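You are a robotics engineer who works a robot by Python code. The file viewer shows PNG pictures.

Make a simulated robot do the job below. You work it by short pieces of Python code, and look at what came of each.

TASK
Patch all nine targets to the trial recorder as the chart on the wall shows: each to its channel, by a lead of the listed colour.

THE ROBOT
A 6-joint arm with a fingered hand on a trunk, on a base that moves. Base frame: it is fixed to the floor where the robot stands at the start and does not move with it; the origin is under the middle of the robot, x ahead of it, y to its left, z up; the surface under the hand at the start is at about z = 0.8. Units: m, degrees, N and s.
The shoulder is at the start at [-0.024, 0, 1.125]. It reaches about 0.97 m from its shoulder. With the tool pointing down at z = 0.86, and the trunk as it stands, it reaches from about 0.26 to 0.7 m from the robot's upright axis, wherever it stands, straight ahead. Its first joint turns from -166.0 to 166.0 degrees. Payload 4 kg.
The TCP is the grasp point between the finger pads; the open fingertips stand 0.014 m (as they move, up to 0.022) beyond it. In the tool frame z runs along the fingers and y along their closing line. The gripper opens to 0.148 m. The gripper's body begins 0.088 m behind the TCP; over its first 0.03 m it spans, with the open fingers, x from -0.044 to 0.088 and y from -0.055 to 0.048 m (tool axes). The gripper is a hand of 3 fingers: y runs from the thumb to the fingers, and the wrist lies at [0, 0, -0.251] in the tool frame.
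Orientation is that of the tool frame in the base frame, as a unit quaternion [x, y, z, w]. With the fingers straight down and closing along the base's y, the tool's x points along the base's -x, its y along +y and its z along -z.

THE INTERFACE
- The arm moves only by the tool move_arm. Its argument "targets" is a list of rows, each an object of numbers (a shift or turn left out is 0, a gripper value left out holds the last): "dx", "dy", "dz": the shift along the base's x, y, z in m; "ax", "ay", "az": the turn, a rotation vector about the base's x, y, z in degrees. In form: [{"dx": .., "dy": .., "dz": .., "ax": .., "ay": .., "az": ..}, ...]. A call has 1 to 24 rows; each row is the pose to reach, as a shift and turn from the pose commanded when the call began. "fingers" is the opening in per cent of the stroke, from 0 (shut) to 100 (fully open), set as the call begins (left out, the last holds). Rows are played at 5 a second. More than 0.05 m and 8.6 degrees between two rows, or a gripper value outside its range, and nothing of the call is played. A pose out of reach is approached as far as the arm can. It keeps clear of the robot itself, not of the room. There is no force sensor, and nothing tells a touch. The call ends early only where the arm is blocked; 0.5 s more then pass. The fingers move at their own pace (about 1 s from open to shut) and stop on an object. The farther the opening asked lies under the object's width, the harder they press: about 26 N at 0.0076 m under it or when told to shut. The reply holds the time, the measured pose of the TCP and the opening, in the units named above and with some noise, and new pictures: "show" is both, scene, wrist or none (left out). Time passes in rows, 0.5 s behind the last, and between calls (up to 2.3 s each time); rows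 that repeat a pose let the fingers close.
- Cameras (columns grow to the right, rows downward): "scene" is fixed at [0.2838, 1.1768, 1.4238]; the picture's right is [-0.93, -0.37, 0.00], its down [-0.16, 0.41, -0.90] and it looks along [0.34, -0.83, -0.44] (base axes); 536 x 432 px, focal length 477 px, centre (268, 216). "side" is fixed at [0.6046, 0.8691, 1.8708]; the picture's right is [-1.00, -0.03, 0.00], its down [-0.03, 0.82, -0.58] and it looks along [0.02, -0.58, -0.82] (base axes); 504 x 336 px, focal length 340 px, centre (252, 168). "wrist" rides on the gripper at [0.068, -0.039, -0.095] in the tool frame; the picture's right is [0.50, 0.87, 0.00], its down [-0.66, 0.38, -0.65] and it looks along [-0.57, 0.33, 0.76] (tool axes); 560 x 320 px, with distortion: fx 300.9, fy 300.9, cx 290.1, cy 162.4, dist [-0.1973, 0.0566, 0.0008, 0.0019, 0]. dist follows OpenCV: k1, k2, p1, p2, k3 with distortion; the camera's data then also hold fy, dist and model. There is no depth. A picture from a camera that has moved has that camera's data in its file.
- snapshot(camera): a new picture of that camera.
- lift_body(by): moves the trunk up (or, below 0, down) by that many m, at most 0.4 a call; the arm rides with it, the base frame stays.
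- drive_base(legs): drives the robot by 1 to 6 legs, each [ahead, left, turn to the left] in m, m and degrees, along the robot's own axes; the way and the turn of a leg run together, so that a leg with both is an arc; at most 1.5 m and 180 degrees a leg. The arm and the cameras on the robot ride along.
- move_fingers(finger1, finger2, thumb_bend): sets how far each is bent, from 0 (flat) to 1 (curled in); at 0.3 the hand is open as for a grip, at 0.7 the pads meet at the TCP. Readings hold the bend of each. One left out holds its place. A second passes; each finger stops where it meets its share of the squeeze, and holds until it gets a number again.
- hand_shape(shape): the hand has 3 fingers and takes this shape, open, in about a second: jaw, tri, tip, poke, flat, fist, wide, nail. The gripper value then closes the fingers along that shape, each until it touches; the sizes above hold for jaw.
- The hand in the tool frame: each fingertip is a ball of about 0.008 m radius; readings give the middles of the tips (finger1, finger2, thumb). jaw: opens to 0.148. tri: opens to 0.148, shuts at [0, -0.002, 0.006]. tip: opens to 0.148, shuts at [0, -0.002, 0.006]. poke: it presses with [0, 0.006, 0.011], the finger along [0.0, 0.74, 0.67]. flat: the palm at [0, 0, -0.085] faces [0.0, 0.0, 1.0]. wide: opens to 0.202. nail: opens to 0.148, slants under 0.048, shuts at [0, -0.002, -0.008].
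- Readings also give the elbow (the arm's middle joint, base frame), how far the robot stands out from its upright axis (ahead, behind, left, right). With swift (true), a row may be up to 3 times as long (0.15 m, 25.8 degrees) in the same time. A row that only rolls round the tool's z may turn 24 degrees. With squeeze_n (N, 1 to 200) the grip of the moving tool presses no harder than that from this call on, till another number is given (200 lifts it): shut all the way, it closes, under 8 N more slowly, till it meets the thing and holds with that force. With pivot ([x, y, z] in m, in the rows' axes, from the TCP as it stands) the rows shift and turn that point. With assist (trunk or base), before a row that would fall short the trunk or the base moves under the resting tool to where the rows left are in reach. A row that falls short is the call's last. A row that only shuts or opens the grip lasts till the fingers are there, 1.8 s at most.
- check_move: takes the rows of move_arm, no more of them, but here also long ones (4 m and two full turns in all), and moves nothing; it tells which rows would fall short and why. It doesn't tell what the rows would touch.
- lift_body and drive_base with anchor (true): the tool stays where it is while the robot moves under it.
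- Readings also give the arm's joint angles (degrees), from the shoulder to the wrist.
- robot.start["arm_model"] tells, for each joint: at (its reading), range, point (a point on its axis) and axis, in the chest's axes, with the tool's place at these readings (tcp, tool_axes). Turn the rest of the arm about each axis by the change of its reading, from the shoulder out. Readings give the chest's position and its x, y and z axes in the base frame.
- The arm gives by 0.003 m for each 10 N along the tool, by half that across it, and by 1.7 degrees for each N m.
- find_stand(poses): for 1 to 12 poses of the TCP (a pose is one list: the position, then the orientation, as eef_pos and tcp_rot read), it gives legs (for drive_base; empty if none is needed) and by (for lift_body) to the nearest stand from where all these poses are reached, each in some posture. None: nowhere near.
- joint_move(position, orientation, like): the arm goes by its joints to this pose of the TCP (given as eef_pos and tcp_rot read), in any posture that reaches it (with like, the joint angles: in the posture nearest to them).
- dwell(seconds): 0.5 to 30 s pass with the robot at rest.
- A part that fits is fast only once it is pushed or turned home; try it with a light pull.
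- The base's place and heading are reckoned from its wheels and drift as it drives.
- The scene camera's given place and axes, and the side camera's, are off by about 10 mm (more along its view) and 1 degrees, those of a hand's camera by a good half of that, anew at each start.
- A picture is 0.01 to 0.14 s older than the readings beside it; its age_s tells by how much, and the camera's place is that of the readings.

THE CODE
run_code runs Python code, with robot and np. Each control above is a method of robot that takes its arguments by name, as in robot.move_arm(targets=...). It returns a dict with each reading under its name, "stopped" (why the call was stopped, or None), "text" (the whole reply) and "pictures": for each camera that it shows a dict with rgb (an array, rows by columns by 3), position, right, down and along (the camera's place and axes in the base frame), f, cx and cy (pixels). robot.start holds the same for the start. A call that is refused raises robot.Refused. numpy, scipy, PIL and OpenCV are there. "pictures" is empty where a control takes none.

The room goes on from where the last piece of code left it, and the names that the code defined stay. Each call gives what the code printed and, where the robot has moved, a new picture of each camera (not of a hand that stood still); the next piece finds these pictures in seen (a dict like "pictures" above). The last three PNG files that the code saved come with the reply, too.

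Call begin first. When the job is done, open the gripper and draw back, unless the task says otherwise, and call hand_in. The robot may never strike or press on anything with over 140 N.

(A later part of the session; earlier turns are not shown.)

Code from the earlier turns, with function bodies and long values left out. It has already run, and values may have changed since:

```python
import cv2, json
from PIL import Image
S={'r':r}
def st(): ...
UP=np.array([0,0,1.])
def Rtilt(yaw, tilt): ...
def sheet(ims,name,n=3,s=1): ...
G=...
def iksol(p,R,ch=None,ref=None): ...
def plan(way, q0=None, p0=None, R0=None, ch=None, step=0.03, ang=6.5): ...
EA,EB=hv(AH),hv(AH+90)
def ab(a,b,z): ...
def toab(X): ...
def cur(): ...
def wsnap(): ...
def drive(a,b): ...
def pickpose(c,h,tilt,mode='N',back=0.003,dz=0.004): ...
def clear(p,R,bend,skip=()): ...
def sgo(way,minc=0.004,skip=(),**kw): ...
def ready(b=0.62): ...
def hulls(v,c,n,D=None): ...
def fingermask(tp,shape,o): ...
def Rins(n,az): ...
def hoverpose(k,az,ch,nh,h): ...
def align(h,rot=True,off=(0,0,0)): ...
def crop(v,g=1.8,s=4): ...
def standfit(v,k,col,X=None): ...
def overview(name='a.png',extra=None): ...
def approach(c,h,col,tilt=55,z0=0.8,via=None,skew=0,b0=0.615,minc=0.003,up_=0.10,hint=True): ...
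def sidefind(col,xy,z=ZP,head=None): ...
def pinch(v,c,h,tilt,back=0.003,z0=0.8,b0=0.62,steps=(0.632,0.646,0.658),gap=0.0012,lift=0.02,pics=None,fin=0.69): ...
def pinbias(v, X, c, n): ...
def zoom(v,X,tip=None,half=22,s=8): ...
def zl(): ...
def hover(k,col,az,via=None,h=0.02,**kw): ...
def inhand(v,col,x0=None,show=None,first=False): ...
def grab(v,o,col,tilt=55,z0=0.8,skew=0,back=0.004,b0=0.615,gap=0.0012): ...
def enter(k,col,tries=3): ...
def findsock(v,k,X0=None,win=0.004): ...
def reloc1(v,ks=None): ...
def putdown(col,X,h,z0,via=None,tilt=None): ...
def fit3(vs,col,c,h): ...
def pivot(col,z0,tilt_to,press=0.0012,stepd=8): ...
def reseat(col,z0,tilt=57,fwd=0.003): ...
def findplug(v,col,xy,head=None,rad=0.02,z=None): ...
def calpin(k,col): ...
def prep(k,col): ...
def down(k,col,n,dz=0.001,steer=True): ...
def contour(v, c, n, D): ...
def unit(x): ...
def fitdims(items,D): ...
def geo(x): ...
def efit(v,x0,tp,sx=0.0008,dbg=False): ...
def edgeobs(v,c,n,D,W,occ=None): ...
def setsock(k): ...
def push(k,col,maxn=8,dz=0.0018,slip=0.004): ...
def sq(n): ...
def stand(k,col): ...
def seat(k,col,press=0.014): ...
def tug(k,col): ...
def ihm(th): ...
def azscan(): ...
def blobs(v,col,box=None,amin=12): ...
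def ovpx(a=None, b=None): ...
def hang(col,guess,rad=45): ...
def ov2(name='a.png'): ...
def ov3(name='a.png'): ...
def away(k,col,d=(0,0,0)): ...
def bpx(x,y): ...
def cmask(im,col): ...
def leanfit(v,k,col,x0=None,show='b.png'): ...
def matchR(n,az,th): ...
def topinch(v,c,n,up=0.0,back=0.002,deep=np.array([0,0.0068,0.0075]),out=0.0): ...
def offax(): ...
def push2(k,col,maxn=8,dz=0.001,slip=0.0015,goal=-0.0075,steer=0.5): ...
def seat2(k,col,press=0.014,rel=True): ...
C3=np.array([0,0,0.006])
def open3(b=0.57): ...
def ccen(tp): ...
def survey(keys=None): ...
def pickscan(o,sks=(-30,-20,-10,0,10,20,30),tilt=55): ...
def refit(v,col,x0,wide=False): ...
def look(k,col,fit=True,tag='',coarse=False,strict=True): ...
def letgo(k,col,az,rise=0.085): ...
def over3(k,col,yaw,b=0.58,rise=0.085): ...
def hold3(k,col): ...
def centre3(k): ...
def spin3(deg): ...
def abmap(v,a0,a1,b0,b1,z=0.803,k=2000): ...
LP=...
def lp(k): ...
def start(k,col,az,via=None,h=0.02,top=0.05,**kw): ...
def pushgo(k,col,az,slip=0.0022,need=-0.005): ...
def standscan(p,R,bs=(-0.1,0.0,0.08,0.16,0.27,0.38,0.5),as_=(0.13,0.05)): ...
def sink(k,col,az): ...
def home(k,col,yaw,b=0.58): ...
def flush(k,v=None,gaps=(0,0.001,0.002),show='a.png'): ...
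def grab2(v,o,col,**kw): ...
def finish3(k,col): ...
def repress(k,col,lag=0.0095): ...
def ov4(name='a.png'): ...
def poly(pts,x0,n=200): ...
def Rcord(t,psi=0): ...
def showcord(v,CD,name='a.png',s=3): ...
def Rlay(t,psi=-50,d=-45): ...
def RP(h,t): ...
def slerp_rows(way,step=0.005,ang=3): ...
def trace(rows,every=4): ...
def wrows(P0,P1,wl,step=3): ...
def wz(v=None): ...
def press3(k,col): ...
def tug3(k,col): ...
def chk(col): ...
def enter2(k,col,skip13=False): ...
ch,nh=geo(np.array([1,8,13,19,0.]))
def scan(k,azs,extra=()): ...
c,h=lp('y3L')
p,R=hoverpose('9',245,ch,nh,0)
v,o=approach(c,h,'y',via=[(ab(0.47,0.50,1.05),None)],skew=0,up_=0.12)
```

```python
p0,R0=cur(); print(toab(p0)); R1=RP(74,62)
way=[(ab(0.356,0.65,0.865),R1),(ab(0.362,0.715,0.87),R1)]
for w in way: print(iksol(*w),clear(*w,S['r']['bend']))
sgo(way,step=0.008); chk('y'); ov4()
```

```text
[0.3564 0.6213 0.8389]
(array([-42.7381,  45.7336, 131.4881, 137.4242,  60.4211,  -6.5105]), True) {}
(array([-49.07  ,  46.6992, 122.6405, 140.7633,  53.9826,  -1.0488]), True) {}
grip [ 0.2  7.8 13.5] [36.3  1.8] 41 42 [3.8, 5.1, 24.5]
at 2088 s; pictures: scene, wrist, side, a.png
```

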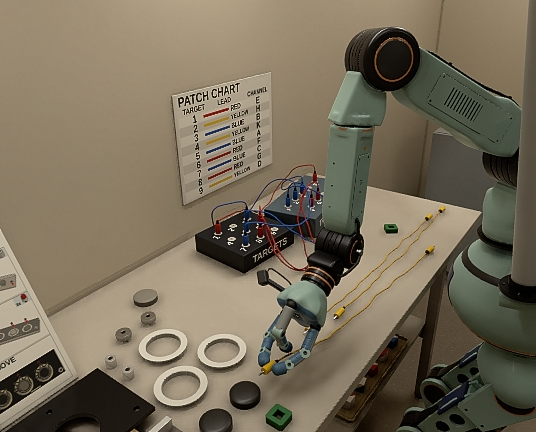

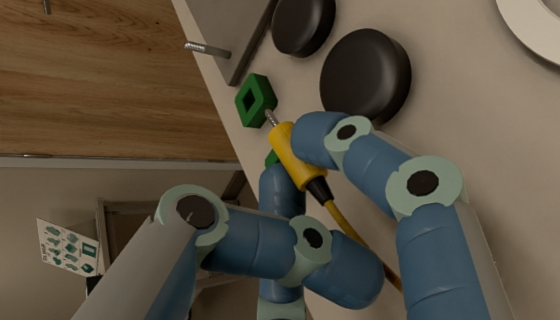

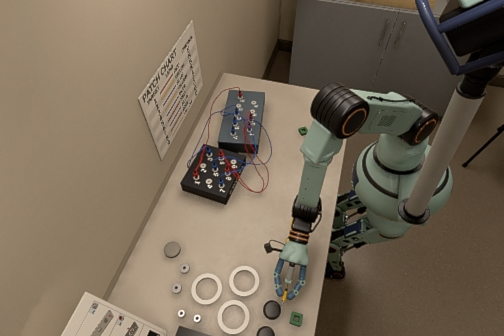

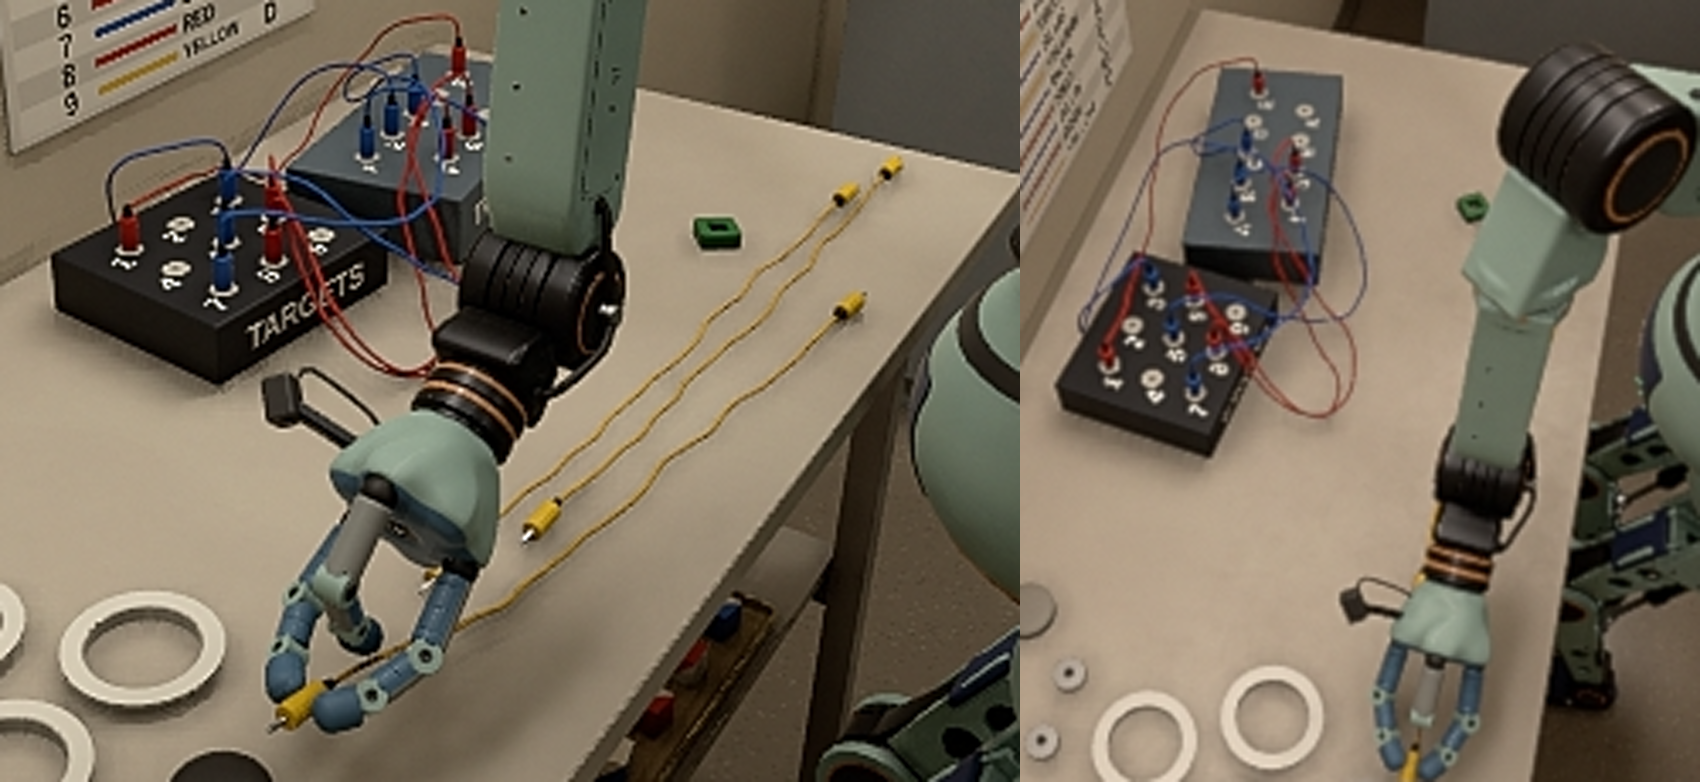

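```python
R=Rins(S['ih'][1],245)
way=[(ab(0.38,0.64,0.96),R1),(ab(0.44,0.48,1.06),RP(74,45)),(ab(0.56,0.33,1.09),R)]
rows,ok,q=plan(way,step=0.015,ang=5); print(ok,q.round(0))
for p_,R_ in rows[::5]: print(toab(p_).round(3),(R_@S['ih'][1]).round(2),(R_[:,2]).round(2))
sgo(way[:2],step=0.015,ang=5); chk('y'); ov4('b.png')
sgo(way[2:],step=0.015,ang=5); chk('y'); ov4()
```

```text
True [   1.    7.  114.   46.   55. -112.]
[0.364 0.706 0.882] [0.3  0.94 0.14] [ 0.24  0.85 -0.47]
[0.375 0.659 0.938] [0.3  0.94 0.14] [ 0.24  0.85 -0.47]
[0.393 0.606 0.981] [0.31 0.95 0.08] [ 0.23  0.82 -0.52]
[0.414 0.549 1.017] [ 0.31  0.95 -0.02] [ 0.22  0.76 -0.61]
[0.436 0.491 1.053] [ 0.3   0.94 -0.13] [ 0.2   0.69 -0.69]
[0.453 0.463 1.063] [ 0.11  0.98 -0.18] [ 0.2   0.67 -0.71]
[0.47  0.443 1.068] [-0.11  0.95 -0.28] [ 0.21  0.66 -0.72]
[0.487 0.422 1.072] [-0.29  0.85 -0.44] [ 0.22  0.64 -0.73]
[0.503 0.401 1.076] [-0.38  0.68 -0.63] [ 0.23  0.62 -0.75]
[0.52 0.38 1.08] [-0.37  0.47 -0.8 ] [ 0.24  0.6  -0.76]
[0.537 0.359 1.084] [-0.26  0.25 -0.93] [ 0.25  0.58 -0.78]
[0.553 0.338 1.088] [-0.09  0.06 -0.99] [ 0.25  0.55 -0.8 ]
grip [ 0.3  7.8 13.6] [37.2  1.8] 41 42 [3.9, 5.0, 24.5]
grip [ 0.3  8.2 13.9] [36.9  2.8] 42 42 [4.4, 5.1, 24.5]
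at 2104 s; pictures: scene, wrist, side, b.png, a.png
```

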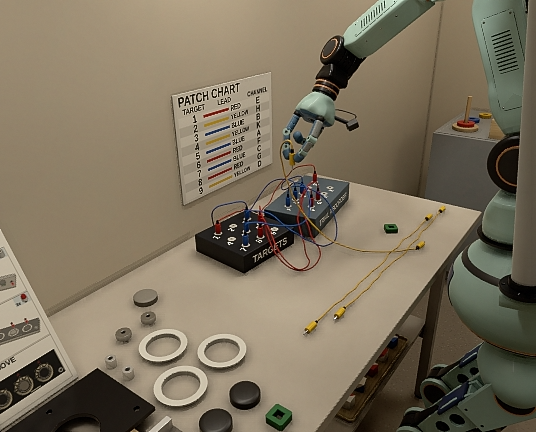

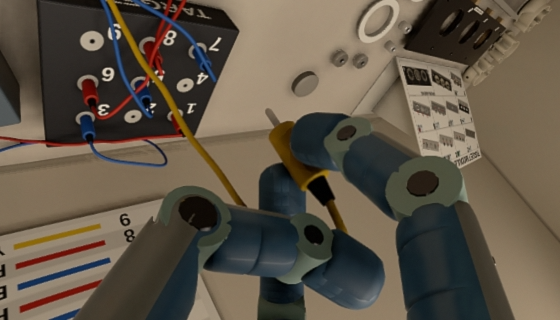

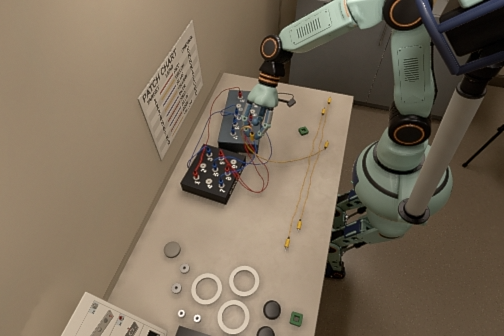

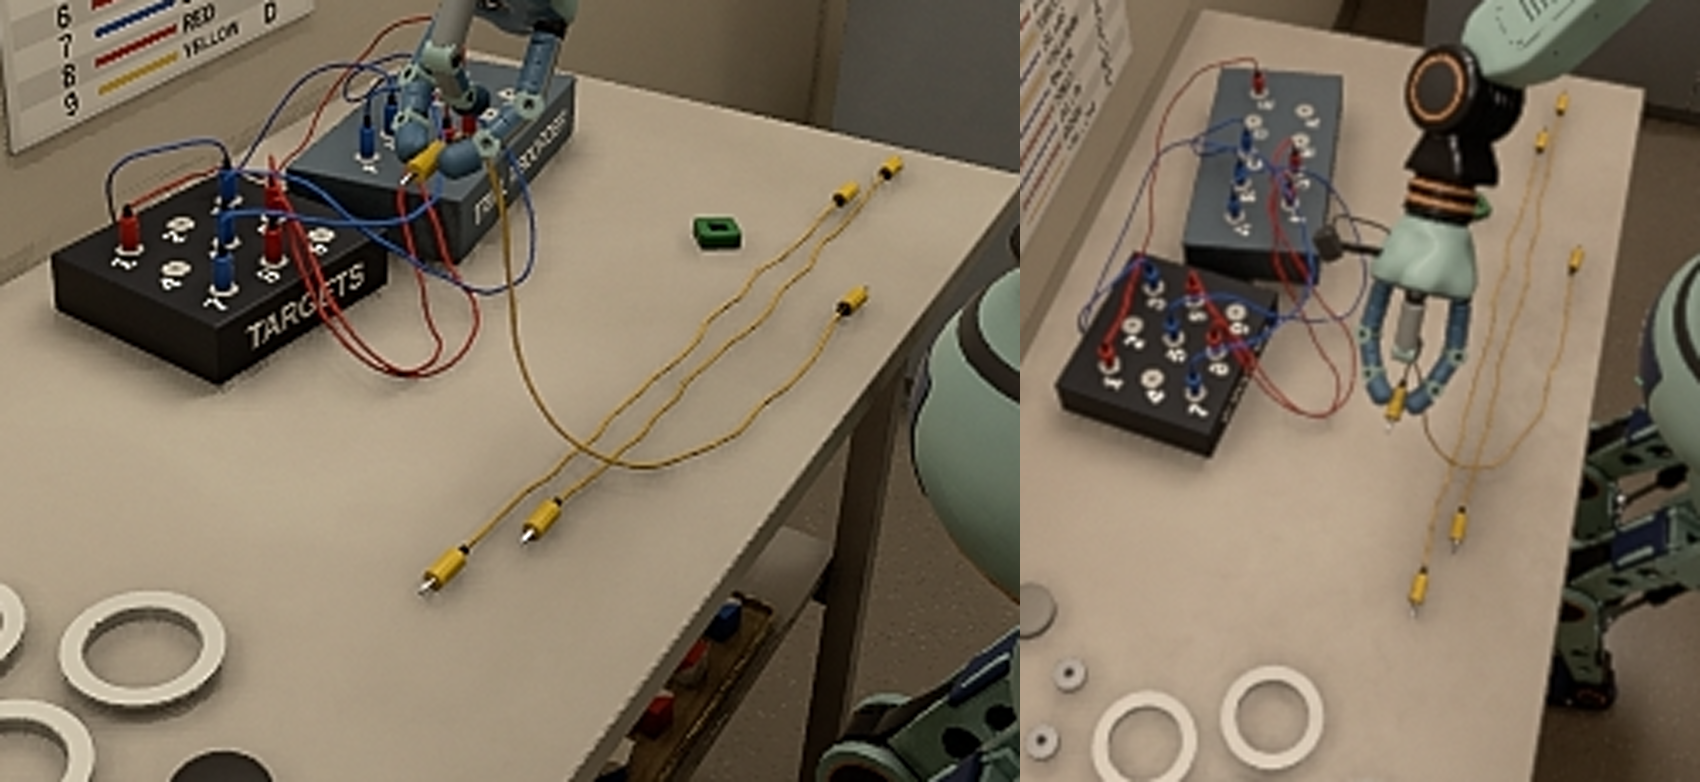

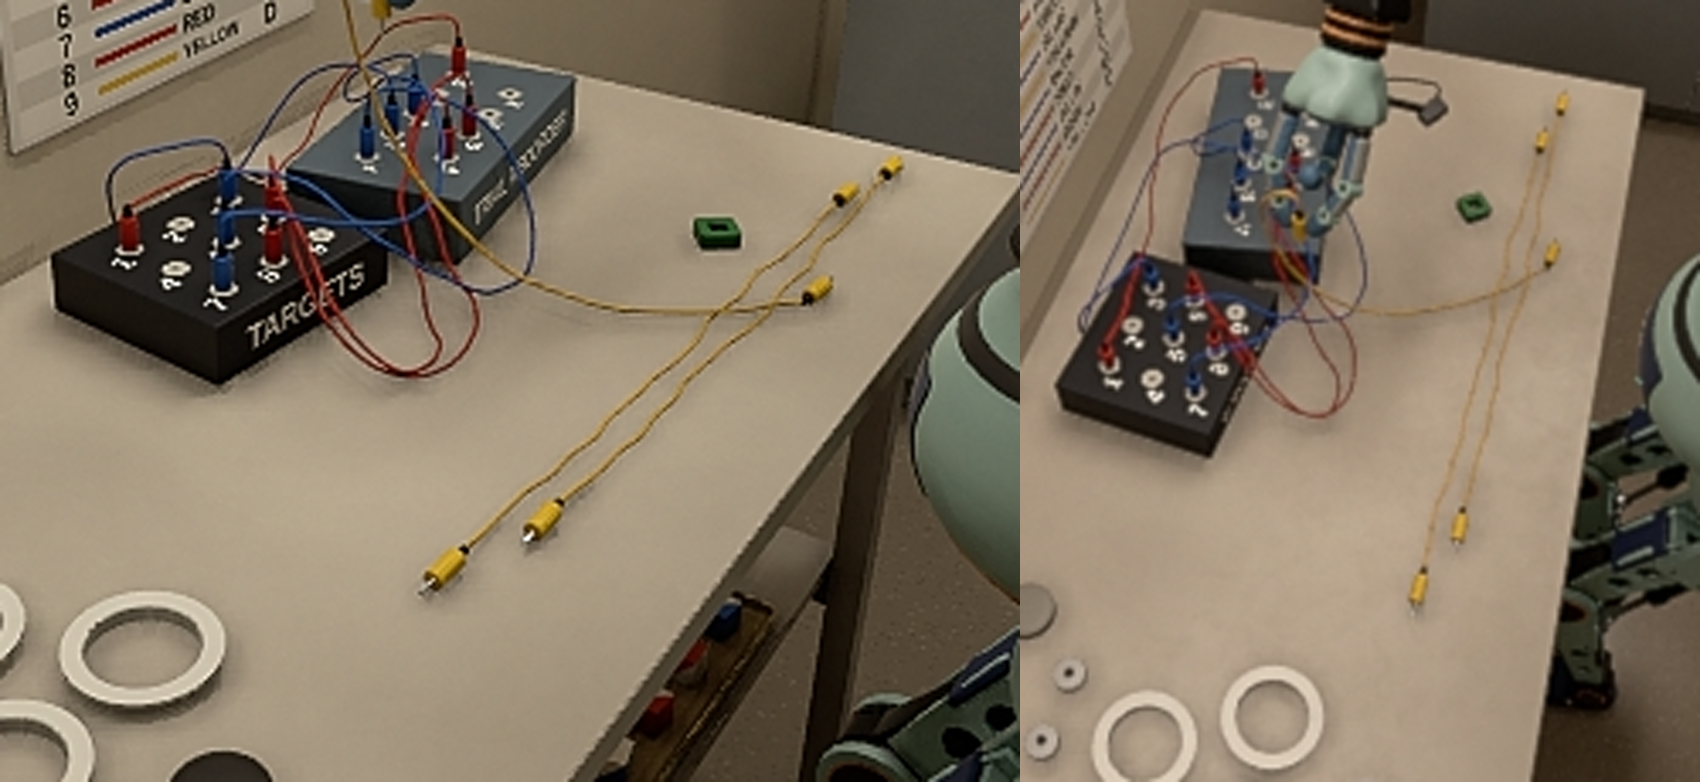

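```python
p,R=hoverpose('9',245,*S['ih'][:2],0.02); print(clear(*hoverpose('9',245,*S['ih'][:2],-0.007),S['r']['bend']))
sgo([(ab(0.585,0.36,1.04),R),(ab(0.61,0.345,0.985),R),(p+UP*0.06-EB*0.005,R),(p+UP*0.035-EB*0.008,R)],step=0.01); v=chk('y'); ov4()
Image.fromarray(cv2.resize(np.clip(v['rgb']*1.4,0,255).astype(np.uint8),None,fx=2.5,fy=2.5,interpolation=cv2.INTER_CUBIC)).save('b.png')
```

```text
{'tbox': 0.0177, '6': 0.009}
grip [ 0.5  8.3 13.9] [38.9  4.2] 37 42 [4.6, 4.9, 24.5]
at 2111 s; pictures: scene, wrist, side, a.png, b.png
```

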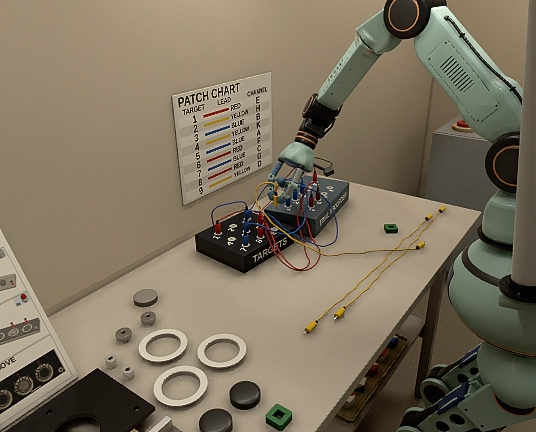

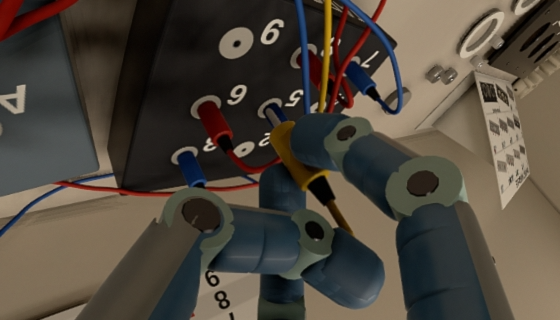

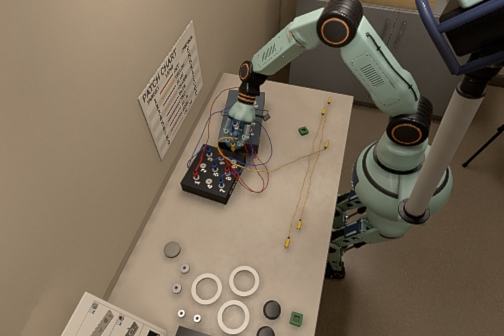

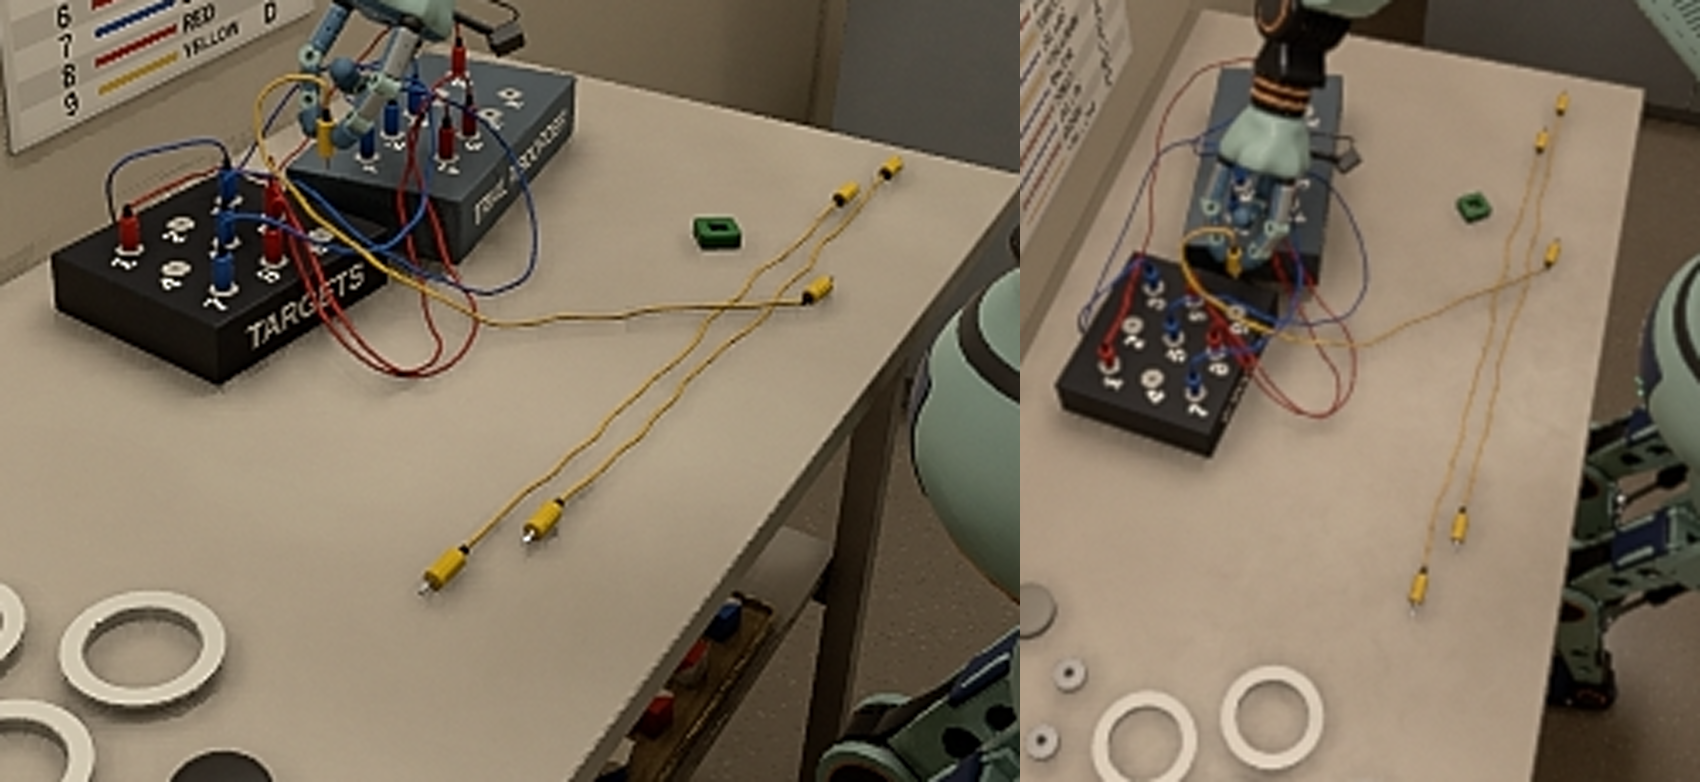

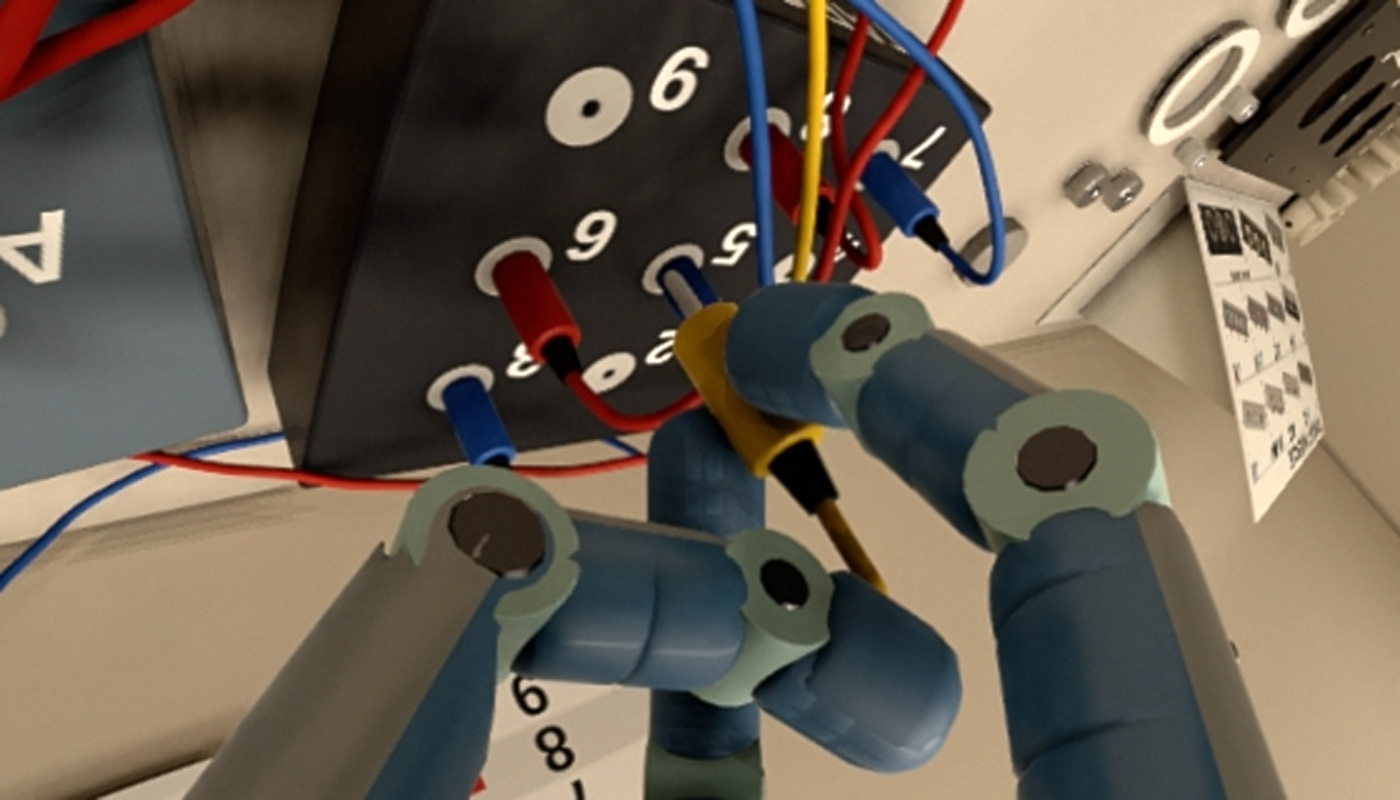

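```python
import inspect
start('9','y',245,h=0.02,top=0)
```

```text
insert clearance {'tbox': 0.0151, '6': 0.0093}
pos [0.6984, 0.1017, 0.9065] q [7.7, 36.8, 0.0, 101.3, 57.9, 49.6, -138.8] w 0.0375 [0.67, 0.65, 1.0] [[0.0112, 0.007, 0.0067], [-0.0132, 0.0085, 0.0078], [0.0004, 0.0279, -0.0407]] base [0.1773, 0.1494, -14.9] t 2112.2
reloc 2 [-2.8 -1.5  0. ]
hover far 1.0 side -1.1 h 19.0 | tilt [1.8 0.8] ih [ 0.4  8.4 13.9] [37.6  2.8] 34 / 37 disc 72
(np.float64(4.6), np.float64(5.0), np.float64(24.5))
at 2112 s; pictures: scene, wrist, side, b.png
```

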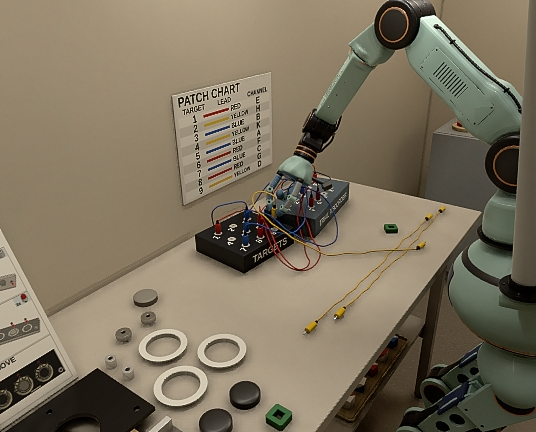

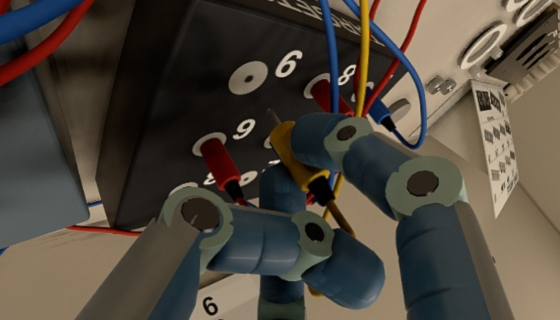

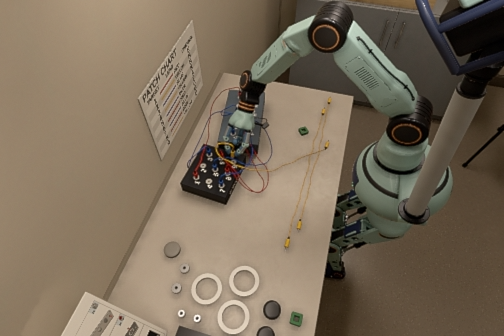

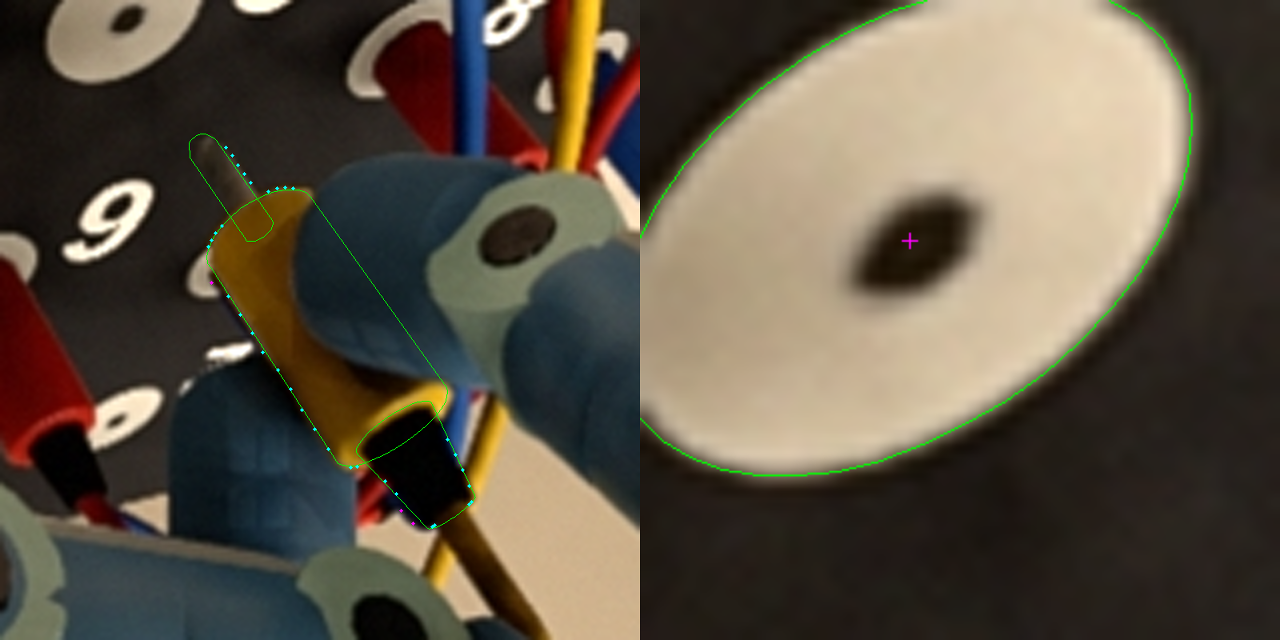

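```python
enter2('9','y')
```

```text
13mm far -1.1 side -0.3 h 12.7 | tilt [1.5 0.7] ih [ 0.3  8.4 13.9] [37.8  3. ] 36 / 39 disc 72
8mm far -3.0 side 0.4 h 9.1 | tilt [-4. -2.] ih [ 1.   8.3 12.9] [41.1  5.9] 38 / 41 disc 72
6mm far -0.4 side -0.3 h 5.3 | tilt [-1.8 -1.6] ih [ 0.9  8.4 12.9] [42.7  7.1] 38 / 42 disc 72
3mm far 4.5 side 0.1 h 2.2 | tilt [3.9 2.4] ih [ 0.4  8.6 14. ] [37.4  3.2] 38 / 40 disc 69
down far 1.1 side -0.0 h 1.3 | tilt [4.2 2.6] ih [ 0.5  8.6 14. ] [37.   2.9] 36 / 38 disc 65
down far -0.0 side 0.2 h 0.3 | tilt [3.9 2.5] ih [ 0.4  8.6 14. ] [37.3  3.2] 36 / 39 disc 68
down far 0.4 side 0.1 h -1.5 | tilt [2.7 1.4] ih [ 0.1  8.8 14.4] [38.7  3.9] 35 / 37 disc 67
(np.float64(5.3), np.float64(5.0), np.float64(24.5))
at 2117 s; pictures: scene, wrist, side, a.png
```

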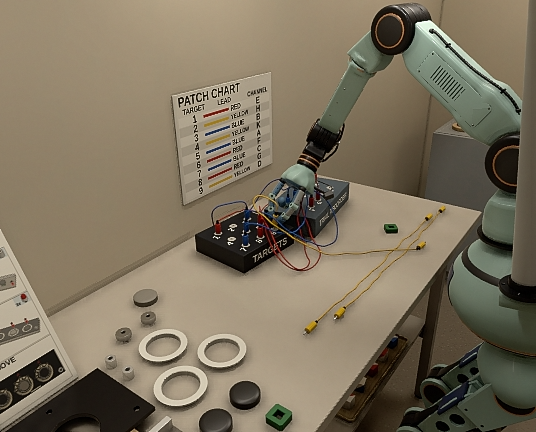

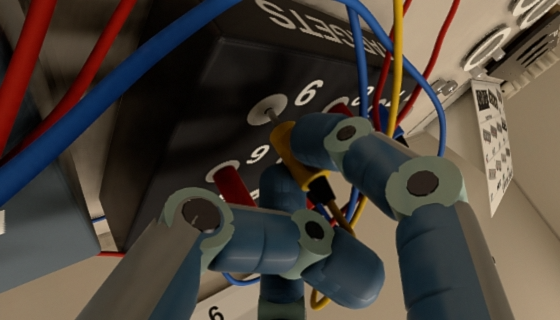

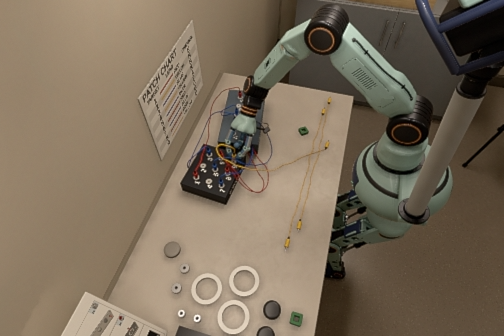

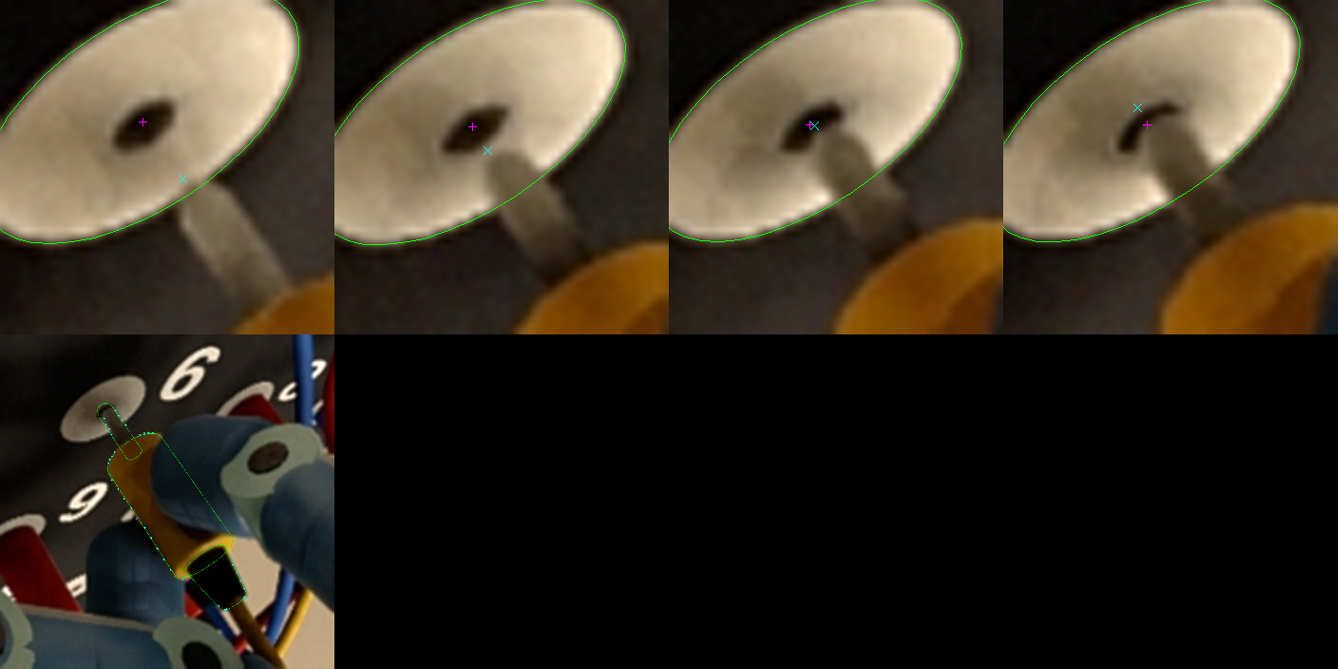

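```python
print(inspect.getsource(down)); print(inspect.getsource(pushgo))
ims=down('9','y',1)
sheet(ims+[cv2.resize(S['dbg'],(352,352))],'a.png',2,1.5); print(offax())
```

```text
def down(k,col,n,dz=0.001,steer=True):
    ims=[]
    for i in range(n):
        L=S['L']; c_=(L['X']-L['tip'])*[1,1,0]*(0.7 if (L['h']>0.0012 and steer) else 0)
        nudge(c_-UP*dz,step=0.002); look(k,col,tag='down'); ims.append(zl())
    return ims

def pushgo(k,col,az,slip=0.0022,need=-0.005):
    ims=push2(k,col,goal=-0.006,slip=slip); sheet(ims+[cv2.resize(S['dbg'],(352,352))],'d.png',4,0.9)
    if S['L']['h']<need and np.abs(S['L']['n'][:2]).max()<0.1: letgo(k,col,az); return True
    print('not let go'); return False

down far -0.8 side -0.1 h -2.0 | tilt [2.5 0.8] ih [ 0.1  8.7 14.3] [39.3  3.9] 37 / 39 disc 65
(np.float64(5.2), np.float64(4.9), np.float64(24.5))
at 2118 s; pictures: scene, wrist, side, a.png
```

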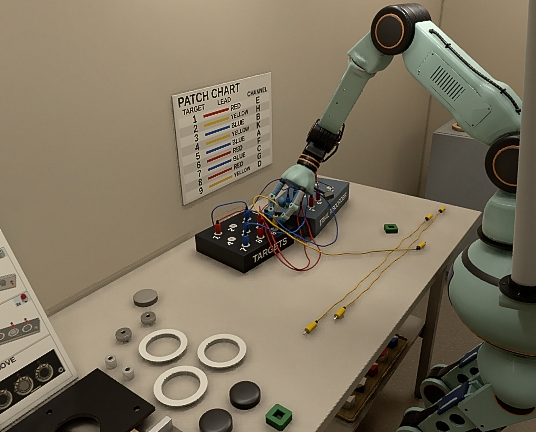

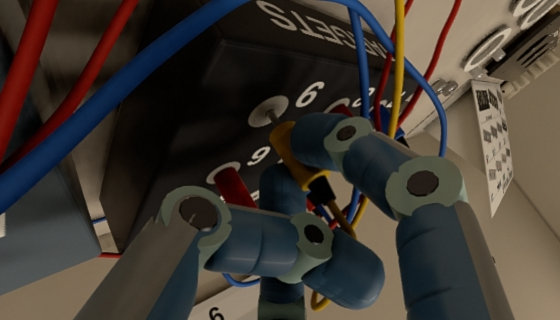

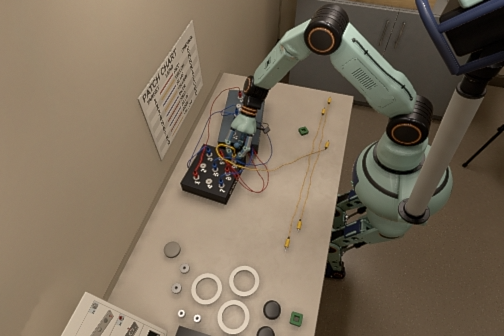

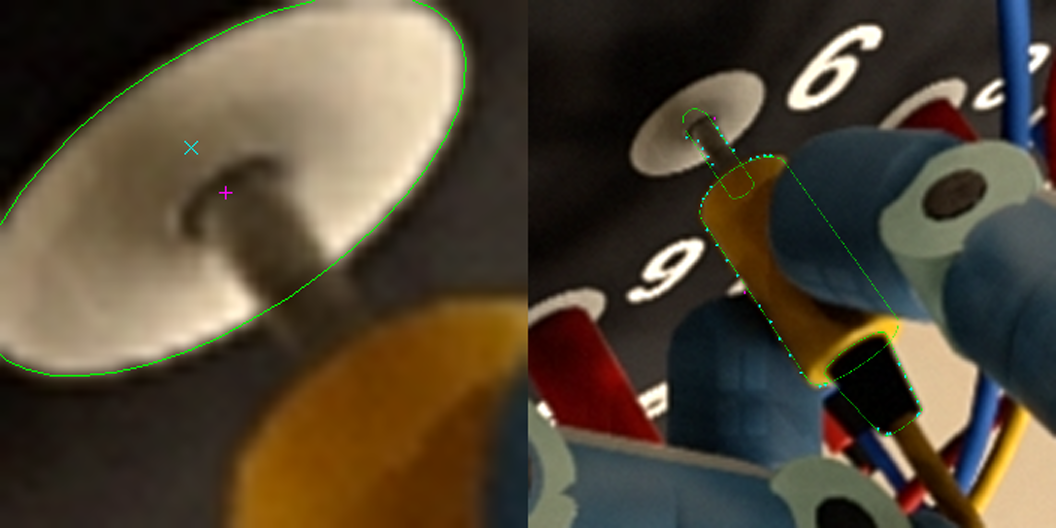

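```python
print(sink('9','y',245))
```

```text
down far -1.4 side -0.3 h -2.7 | tilt [ 1.8 -0. ] ih [ 0.1  8.8 14.2] [40.4  4.3] 38 / 39 disc 62
push far 0.3 side -0.3 h -3.7 | tilt [3.1 1.5] ih [ 0.3  8.8 13.8] [38.5  3.5] 38 / 39 disc 59
    hand down 1.1 of 1.0; off/along/sep 4.9 4.6 24.5
push far -0.2 side -0.3 h -4.4 | tilt [ 0.2 -1.1] ih [ 0.1  8.9 14. ] [42.   5.4] 37 / 38 disc 65
    hand down 1.9 of 2.0; off/along/sep 4.9 4.5 23.8
push far -0.8 side -0.3 h -4.5 | tilt [ 1.4 -0.2] ih [ 0.1  9.3 13.8] [40.8  4.6] 35 / 37 disc 59
    hand down 2.4 of 3.0; off/along/sep 4.7 4.1 22.4
push far -0.6 side -0.2 h -4.6 | tilt [1.6 0.2] ih [ 0.1  9.3 13.9] [40.4  4.6] 33 / 37 disc 58
    hand down 2.4 of 4.0; off/along/sep 4.7 4.1 22.4
push far -0.7 side -0.4 h -5.1 | tilt [0.2 0.1] ih [-0.1  9.8 13.8] [41.   5.8] 35 / 38 disc 58
    hand down 2.6 of 5.0; off/along/sep 4.7 4.3 22.4
push far -0.4 side -0.3 h -6.5 | tilt [ 1.1 -0.3] ih [ 0.5  9.  13.2] [41.   4.9] 34 / 38 disc 53
    hand down 4.2 of 6.0; off/along/sep 3.8 4.4 22.4
lean 0.5 toward az 31 depth 6.7
True
at 2129 s; pictures: scene, wrist, side, a.png, b.png, c.png
```

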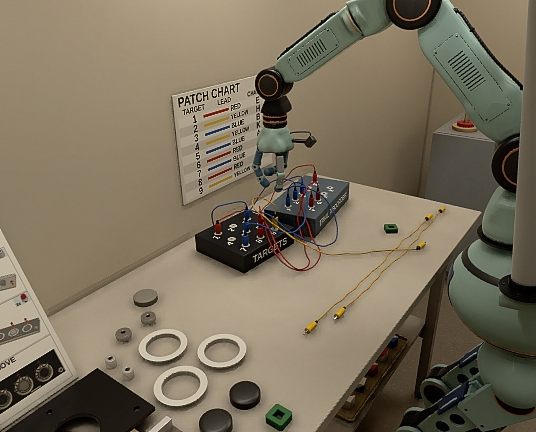

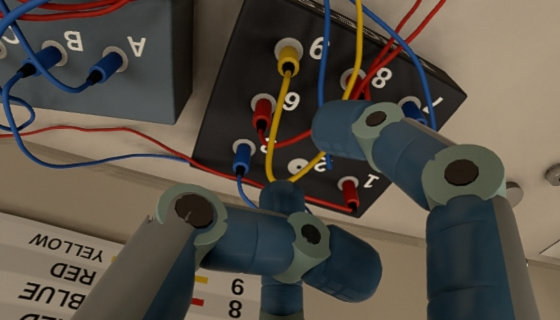

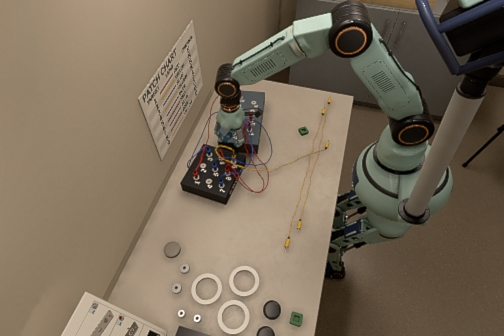

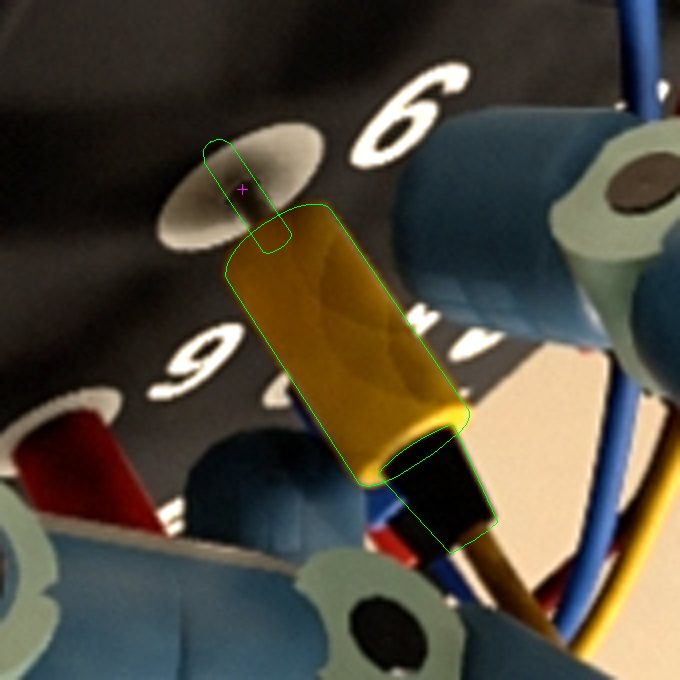

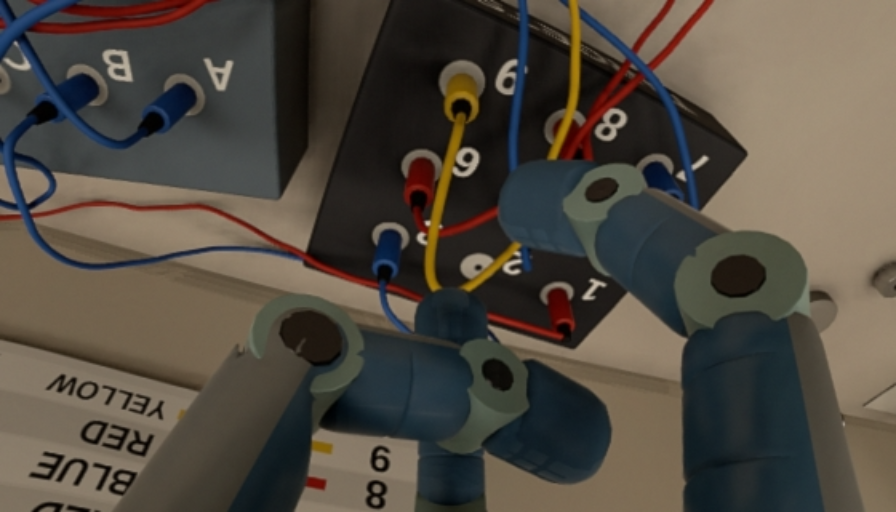

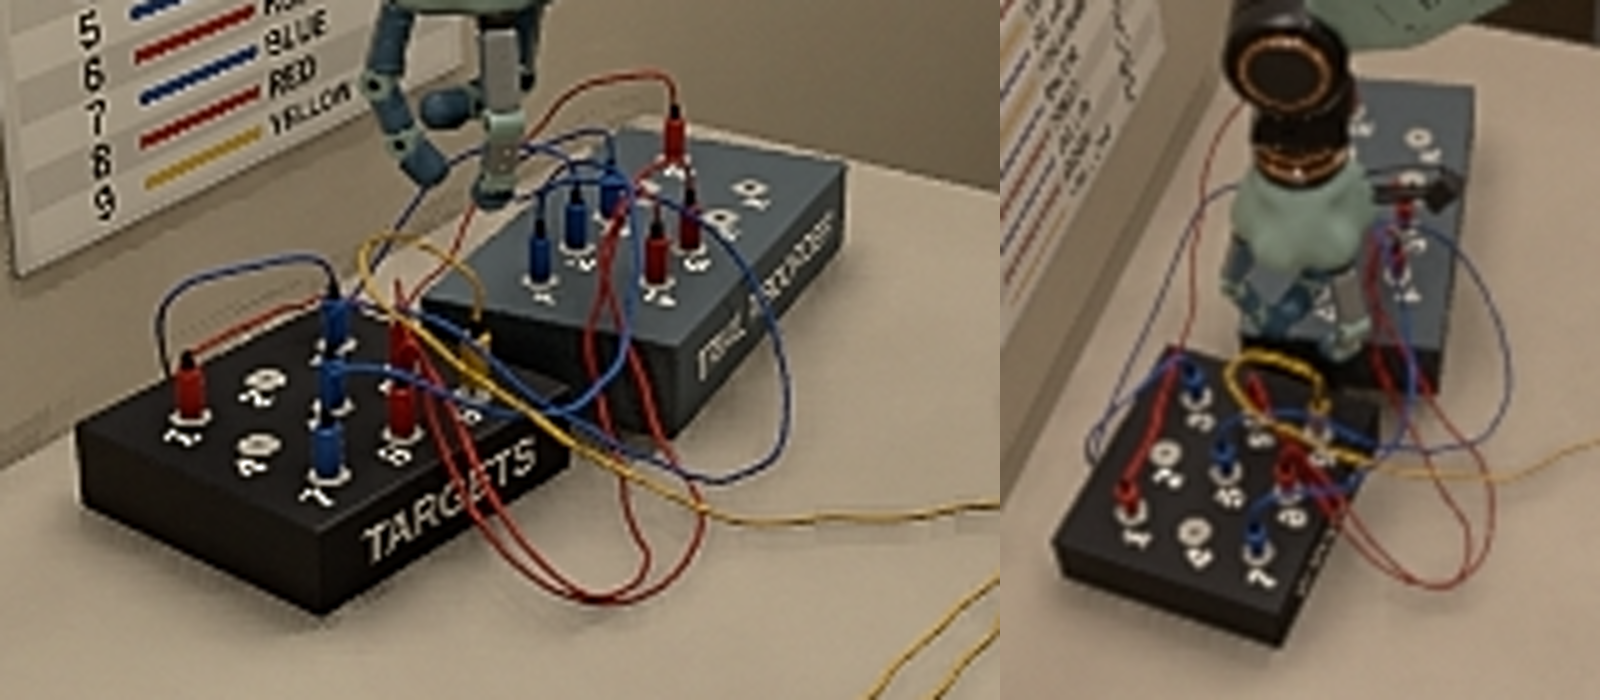

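```python
for yaw in range(-180,180,15):
    R=Rtilt(yaw,0); print(yaw, clear(G['9']+UP*0.034-R@C3,R,[0.615]*3))
st()
```

```text
-180 {'6': 0.0191, '8': 0.0041}
-165 {'6': 0.0092, '8': 0.0021}
-150 {'6': 0.0, '8': 0.0087}
-135 {'6': -0.0021, '8': 0.0187}
-120 {'6': 0.005}
-105 {'6': 0.015, '5': 0.0227}
-90 {'6': 0.0235, '8': 0.0231, '5': 0.0202}
-75 {'8': 0.0126, '5': 0.0237}
-60 {'6': 0.0191, '8': 0.0041}
-45 {'6': 0.0092, '8': 0.0021}
-30 {'6': 0.0, '8': 0.0087}
-15 {'6': -0.0021, '8': 0.0187}
0 {'6': 0.005}
15 {'6': 0.015, '5': 0.0227}
30 {'6': 0.0235, '8': 0.0231, '5': 0.0202}
45 {'8': 0.0126, '5': 0.0237}
60 {'6': 0.0191, '8': 0.0041}
75 {'6': 0.0092, '8': 0.0021}
90 {'6': 0.0, '8': 0.0087}
105 {'6': -0.0021, '8': 0.0187}
120 {'6': 0.005}
135 {'6': 0.015, '5': 0.0227}
150 {'6': 0.0235, '8': 0.0231, '5': 0.0202}
165 {'8': 0.0126, '5': 0.0237}
pos [0.6992, 0.113, 0.9876] q [-10.7, 27.1, 0.0, 91.2, -1.8, 53.9, -67.8] w 0.0361 [0.62, 0.62, 1.0] [[0.0204, 0.011, 0.0063], [-0.0205, 0.0114, 0.0059], [-0.0002, 0.0284, -0.038]] base [0.1773, 0.1495, -14.9] t 2128.7
at 2129 s; pictures: none, as the robot has not moved
```

```python
over3('9','y',-70,0.615)
```

```text
{'6': 0.0241, '8': 0.0094}
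reloc 1 [ 1.8 -0.6  0. ]
lean 2.1 toward az 139 depth 7.0
at 2137 s; pictures: scene, wrist, side, b.png, c.png
```

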